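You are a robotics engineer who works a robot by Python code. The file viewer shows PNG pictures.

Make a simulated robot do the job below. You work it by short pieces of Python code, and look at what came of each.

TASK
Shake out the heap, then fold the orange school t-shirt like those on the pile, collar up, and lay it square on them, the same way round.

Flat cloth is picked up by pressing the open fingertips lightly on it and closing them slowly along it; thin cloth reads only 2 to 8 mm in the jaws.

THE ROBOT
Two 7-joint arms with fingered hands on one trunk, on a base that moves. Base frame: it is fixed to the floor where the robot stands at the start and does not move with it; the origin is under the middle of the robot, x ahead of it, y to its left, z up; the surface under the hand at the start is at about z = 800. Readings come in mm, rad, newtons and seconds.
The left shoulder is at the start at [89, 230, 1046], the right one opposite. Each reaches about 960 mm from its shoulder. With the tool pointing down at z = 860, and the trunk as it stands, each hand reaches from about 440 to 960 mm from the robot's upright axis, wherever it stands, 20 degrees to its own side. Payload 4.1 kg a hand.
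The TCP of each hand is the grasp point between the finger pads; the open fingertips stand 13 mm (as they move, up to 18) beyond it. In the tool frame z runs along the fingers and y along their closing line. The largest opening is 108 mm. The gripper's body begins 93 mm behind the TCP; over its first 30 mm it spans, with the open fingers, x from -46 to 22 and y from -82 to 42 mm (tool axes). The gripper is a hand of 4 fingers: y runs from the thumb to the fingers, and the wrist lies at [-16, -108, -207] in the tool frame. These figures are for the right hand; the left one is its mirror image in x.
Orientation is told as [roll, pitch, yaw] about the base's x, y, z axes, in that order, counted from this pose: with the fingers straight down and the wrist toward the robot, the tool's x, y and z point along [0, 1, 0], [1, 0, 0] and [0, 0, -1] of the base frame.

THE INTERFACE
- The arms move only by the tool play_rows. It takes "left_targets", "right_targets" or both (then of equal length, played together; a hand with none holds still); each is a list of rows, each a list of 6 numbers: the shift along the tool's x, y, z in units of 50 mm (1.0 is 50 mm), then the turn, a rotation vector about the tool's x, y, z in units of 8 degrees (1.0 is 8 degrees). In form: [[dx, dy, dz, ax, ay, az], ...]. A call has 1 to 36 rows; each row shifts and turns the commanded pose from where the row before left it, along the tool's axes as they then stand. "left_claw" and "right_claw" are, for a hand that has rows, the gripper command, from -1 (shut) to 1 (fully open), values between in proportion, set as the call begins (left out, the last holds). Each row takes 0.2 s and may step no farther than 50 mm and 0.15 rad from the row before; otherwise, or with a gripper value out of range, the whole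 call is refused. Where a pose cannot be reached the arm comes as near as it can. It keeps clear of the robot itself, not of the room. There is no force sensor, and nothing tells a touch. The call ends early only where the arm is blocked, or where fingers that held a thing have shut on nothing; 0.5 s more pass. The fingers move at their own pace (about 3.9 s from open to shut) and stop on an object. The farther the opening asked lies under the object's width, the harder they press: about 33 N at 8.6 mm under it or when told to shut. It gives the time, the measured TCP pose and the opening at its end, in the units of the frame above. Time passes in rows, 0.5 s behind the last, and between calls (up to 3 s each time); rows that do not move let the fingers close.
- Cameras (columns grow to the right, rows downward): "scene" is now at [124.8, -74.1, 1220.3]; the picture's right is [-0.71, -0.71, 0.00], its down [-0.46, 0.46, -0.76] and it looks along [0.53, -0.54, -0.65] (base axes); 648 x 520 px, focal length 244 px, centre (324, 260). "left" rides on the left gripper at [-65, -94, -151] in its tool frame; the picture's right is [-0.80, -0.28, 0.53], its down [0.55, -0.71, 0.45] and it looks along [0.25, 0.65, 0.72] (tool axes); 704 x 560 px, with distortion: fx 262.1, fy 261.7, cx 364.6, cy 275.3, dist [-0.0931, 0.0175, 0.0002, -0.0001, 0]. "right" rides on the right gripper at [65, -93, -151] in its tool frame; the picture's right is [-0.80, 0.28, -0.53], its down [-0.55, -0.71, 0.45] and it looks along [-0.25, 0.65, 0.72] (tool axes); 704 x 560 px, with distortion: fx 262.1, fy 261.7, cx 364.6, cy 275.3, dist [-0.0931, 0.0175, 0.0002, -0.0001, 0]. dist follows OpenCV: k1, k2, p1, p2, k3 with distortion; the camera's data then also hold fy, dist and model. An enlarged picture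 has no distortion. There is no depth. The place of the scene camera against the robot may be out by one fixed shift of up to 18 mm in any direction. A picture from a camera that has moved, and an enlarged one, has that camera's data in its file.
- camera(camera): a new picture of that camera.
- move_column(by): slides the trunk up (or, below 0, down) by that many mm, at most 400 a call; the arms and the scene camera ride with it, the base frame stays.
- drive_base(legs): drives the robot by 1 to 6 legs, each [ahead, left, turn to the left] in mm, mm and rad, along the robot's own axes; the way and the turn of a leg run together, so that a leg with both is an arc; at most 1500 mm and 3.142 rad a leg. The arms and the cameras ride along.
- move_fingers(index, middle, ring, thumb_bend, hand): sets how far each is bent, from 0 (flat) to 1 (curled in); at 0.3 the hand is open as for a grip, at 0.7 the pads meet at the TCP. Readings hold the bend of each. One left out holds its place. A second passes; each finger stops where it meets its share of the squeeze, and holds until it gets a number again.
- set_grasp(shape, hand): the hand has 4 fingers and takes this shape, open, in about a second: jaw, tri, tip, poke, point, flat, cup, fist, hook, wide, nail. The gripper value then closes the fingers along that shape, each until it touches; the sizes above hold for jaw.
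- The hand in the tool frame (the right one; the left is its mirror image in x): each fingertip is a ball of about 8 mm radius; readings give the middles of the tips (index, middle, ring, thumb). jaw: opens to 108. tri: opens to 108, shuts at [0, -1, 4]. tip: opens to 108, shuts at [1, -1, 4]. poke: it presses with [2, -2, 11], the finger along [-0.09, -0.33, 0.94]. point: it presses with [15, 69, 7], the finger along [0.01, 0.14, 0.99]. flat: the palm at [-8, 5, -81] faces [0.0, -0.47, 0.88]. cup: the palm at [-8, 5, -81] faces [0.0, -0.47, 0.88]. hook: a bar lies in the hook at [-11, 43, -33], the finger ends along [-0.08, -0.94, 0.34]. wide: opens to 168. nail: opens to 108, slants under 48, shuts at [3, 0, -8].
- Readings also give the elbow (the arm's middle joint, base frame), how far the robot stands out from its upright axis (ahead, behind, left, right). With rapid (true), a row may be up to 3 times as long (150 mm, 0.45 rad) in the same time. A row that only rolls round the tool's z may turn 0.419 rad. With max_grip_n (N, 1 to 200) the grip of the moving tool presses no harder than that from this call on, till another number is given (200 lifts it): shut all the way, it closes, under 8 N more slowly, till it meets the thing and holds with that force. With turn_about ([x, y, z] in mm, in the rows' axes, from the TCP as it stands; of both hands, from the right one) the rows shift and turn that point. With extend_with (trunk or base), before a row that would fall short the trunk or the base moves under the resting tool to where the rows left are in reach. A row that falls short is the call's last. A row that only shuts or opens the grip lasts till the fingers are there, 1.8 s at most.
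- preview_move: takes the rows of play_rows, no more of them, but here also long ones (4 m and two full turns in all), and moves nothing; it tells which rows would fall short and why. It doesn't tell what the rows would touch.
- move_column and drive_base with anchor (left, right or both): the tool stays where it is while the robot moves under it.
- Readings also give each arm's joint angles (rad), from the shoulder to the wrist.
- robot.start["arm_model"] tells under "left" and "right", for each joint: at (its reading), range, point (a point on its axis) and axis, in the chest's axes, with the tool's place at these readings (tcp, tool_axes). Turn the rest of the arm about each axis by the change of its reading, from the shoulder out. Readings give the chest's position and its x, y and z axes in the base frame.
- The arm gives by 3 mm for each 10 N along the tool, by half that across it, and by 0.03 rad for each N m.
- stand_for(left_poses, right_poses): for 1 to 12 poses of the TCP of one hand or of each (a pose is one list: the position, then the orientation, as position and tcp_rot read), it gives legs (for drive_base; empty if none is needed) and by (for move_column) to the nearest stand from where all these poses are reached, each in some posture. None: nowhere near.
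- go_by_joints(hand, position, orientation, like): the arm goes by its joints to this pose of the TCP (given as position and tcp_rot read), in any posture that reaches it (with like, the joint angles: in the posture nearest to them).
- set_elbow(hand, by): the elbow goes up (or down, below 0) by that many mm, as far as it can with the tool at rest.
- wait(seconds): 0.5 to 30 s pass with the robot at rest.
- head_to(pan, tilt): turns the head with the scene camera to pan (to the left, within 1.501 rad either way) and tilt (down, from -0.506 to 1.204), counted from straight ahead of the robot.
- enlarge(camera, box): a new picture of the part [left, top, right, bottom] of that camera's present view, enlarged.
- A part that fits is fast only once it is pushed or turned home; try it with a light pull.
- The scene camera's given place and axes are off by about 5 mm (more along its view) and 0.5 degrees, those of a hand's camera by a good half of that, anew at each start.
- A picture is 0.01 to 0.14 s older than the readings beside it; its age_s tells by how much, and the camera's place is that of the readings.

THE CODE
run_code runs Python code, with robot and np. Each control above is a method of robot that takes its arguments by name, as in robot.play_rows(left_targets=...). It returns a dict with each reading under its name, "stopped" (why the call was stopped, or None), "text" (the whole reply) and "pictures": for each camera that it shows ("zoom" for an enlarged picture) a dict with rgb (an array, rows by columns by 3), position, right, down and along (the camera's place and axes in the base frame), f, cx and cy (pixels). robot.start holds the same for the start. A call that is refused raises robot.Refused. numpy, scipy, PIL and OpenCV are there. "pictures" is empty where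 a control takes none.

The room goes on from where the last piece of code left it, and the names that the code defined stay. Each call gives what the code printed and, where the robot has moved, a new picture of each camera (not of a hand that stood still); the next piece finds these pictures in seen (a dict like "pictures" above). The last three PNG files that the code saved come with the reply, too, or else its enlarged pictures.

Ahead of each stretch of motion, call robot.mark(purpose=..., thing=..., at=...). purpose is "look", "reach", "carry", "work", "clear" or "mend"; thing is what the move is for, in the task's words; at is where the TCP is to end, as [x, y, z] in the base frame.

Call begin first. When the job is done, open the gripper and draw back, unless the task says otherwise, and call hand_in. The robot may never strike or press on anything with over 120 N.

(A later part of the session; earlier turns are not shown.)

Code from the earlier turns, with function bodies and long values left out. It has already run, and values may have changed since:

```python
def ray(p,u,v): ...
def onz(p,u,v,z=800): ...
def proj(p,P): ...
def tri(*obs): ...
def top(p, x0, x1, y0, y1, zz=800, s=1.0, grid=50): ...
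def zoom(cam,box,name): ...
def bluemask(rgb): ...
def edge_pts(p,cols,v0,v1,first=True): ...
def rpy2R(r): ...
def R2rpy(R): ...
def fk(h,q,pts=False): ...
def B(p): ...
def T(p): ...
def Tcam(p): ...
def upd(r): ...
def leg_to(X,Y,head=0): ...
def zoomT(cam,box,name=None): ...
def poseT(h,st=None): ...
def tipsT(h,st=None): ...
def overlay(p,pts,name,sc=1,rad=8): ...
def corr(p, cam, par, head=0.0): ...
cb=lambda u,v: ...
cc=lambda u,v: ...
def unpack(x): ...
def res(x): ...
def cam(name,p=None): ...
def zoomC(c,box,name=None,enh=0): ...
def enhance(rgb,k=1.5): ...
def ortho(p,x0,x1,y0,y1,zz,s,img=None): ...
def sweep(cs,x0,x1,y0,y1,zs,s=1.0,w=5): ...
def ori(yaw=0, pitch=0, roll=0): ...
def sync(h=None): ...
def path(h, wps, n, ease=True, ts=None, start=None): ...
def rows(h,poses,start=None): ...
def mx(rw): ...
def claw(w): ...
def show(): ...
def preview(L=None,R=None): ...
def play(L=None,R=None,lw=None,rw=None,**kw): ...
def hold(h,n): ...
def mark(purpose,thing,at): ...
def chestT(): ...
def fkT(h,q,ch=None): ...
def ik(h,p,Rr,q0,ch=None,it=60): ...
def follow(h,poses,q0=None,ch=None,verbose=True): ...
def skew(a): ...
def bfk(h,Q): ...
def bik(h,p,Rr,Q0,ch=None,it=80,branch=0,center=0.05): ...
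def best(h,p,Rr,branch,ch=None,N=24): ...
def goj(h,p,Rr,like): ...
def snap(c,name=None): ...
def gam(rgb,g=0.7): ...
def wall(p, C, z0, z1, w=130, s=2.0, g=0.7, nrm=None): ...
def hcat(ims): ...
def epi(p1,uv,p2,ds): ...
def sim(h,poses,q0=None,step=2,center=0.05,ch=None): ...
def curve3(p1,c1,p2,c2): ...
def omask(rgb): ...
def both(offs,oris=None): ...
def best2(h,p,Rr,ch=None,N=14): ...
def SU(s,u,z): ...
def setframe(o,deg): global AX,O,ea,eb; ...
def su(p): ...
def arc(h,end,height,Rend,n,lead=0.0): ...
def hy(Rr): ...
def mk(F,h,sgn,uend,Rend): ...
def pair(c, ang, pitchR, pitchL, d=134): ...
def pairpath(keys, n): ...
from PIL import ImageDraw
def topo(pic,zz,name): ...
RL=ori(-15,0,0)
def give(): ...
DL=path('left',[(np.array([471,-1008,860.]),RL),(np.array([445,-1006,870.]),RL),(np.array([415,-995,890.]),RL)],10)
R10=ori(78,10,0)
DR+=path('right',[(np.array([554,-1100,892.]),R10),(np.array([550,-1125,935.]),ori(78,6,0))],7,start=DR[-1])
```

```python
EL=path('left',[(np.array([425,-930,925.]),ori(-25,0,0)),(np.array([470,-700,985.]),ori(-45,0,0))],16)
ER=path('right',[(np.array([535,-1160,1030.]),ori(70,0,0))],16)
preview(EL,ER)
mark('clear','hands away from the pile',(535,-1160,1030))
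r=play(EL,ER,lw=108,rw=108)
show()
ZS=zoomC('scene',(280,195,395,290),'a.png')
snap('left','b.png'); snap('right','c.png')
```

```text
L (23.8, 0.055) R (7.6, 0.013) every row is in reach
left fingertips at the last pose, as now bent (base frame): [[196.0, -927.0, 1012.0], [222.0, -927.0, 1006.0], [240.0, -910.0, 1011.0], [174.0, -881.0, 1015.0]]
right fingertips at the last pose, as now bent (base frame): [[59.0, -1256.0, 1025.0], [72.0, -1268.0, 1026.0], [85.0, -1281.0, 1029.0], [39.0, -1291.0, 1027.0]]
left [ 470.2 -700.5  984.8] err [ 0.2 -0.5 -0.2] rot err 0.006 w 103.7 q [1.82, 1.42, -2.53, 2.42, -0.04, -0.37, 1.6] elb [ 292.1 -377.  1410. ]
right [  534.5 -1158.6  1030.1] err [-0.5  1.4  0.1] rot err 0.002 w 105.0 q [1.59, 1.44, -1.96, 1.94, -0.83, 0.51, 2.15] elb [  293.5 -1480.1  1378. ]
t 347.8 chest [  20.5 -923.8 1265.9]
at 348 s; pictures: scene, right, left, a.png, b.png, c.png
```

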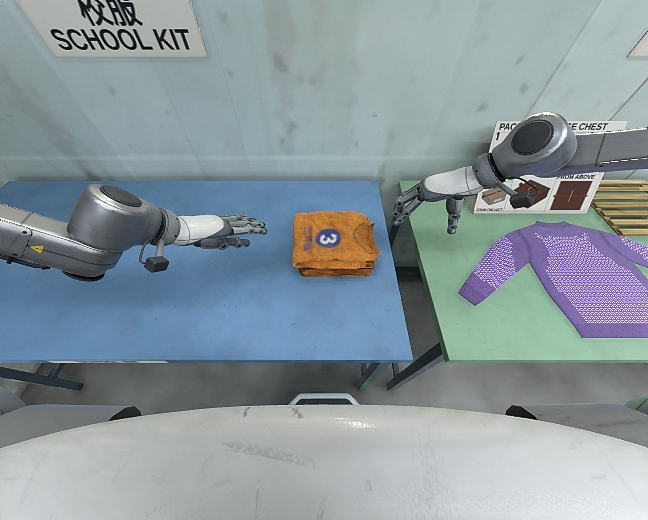

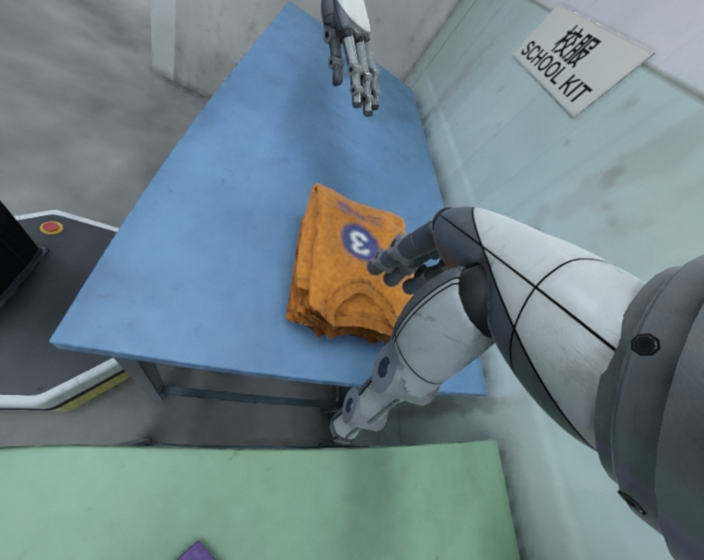

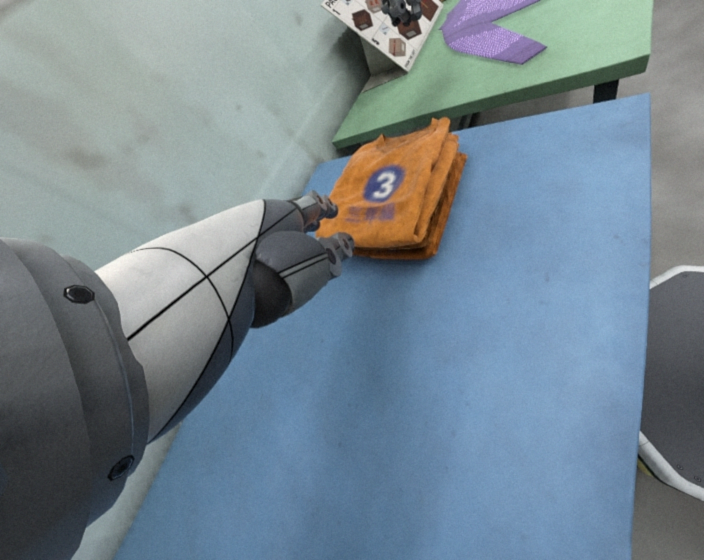

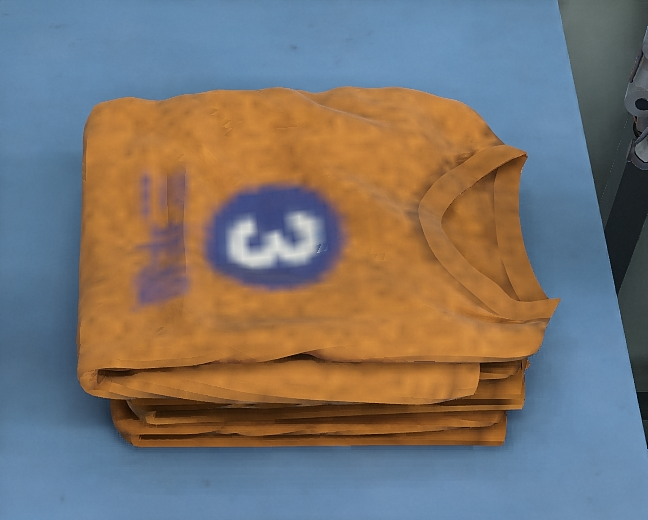

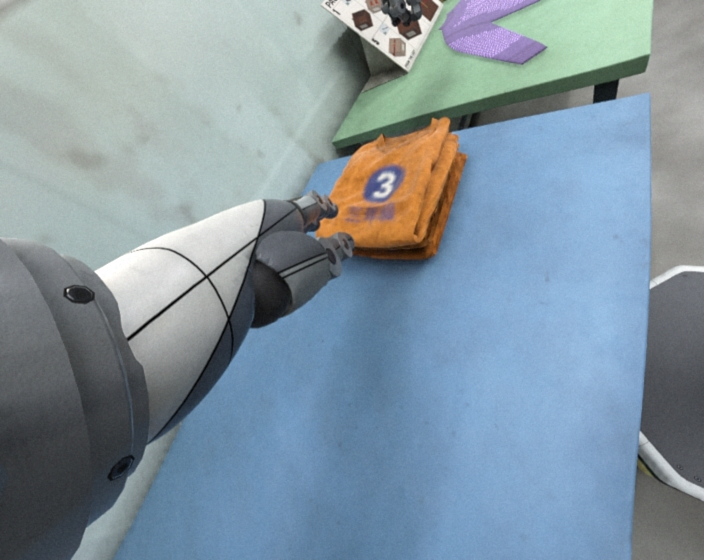

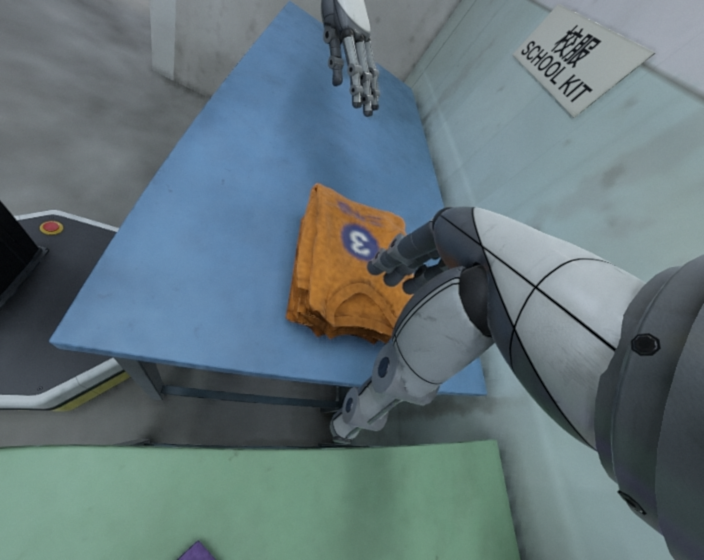

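```python
ZL=zoomC('left',(310,105,480,275),'b.png')
ZR=zoomC('right',(270,175,440,350),'c.png')
im=top(ZS,470,800,-1160,-800,zz=879,s=1.8,grid=50).convert('RGB')
d=ImageDraw.Draw(im)
P=[(533,-859),(721,-849),(743,-1066),(700,-1094),(594,-1097),(548,-1074),(533,-859)]
d.line([((-800-y)*1.8,(800-x)*1.8) for x,y in P],fill=(0,255,0),width=1); im.save('a.png')
```

```text
at 348 s; pictures: b.png, c.png, a.png
```

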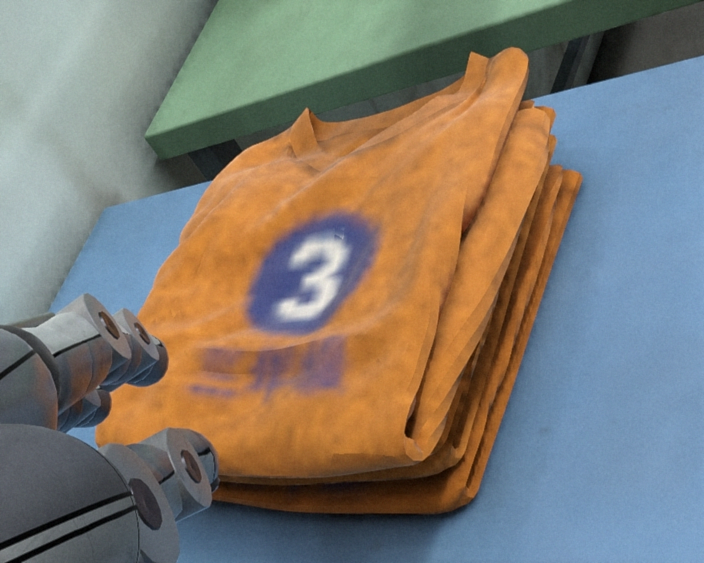

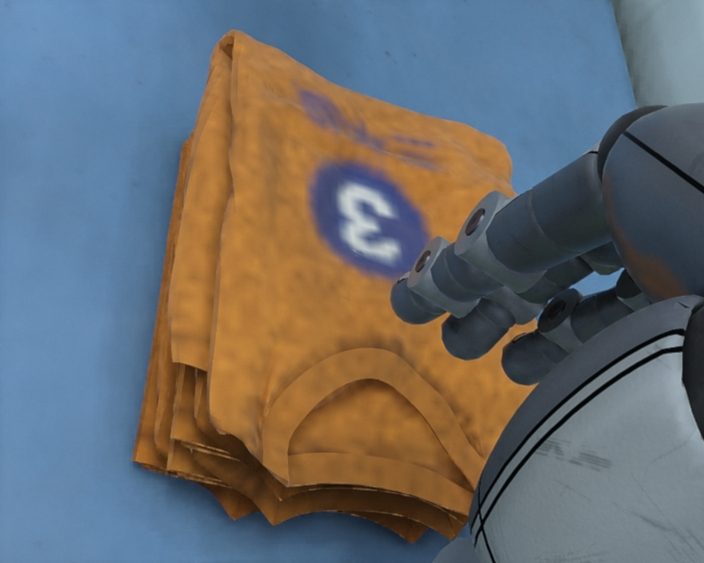

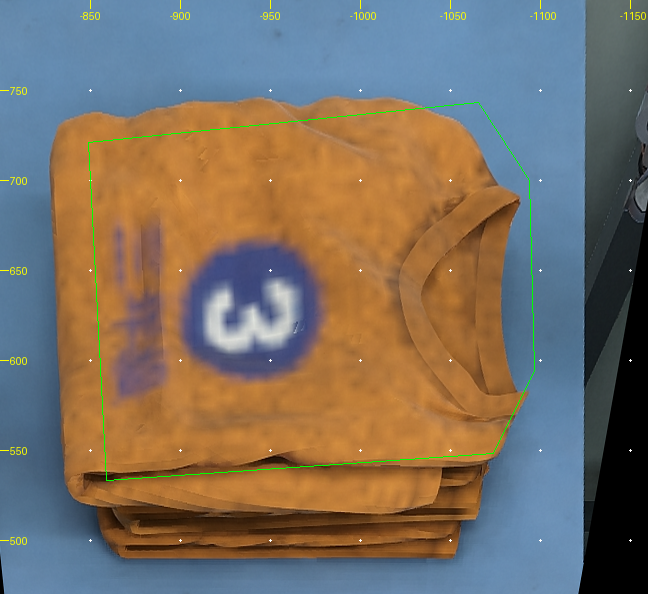

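```python
print('near fold',tri((ZS,85,385),(ZL,415,455),(ZR,228,35)))
print('far fold',tri((ZS,92,107),(ZR,505,145),(ZL,100,442)))
print('hem near',tri((ZS,465,402),(ZR,173,360),(ZL,548,115)))
print('near shoulder',tri((ZS,530,354),(ZR,215,428),(ZL,522,52)))
print('near collar',tri((ZS,559,299),(ZR,287,485),(ZL,471,52)))
print('far collar',tri((ZS,526,154),(ZL,307,108)))
print('3',tri((ZS,275,236),(ZL,312,274),(ZR,366,220)))
print('pile bottom sh',tri((ZS,504,444),(ZL,581,175),(ZR,134,460)))
print('pile bottom fold',tri((ZS,128,442),(ZL,468,503)))
print('pile top fold',tri((ZS,140,420),(ZL,455,460)))
```

```text
near fold (array([ 532.5, -841.3,  876.1]), [3.2, 2.0, 3.7])
far fold (array([ 724.3, -835.6,  887.5]), [4.2, 3.0, 2.2])
hem near (array([  530.7, -1043.1,   866.7]), [7.2, 4.2, 4.5])
near shoulder (array([  549.2, -1076.9,   881.5]), [5.9, 3.2, 3.9])
near collar (array([  584.4, -1095.5,   880.2]), [3.5, 2.1, 2.1])
far collar (array([  688. , -1086.9,   883.7]), [2.4, 2.4])
3 (array([ 621.4, -941.8,  886.6]), [2.1, 1.7, 1.4])
pile bottom sh (array([  537.1, -1070.1,   808.5]), [3.2, 1.5, 2.7])
pile bottom fold (array([ 535.7, -857.1,  810.4]), [0.9, 0.9])
pile top fold (array([ 534.9, -865.6,  835.6]), [1.4, 1.4])
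at 348 s; pictures: none, as the robot has not moved
```

Request:
hand_in()

```text
Handed in.
```

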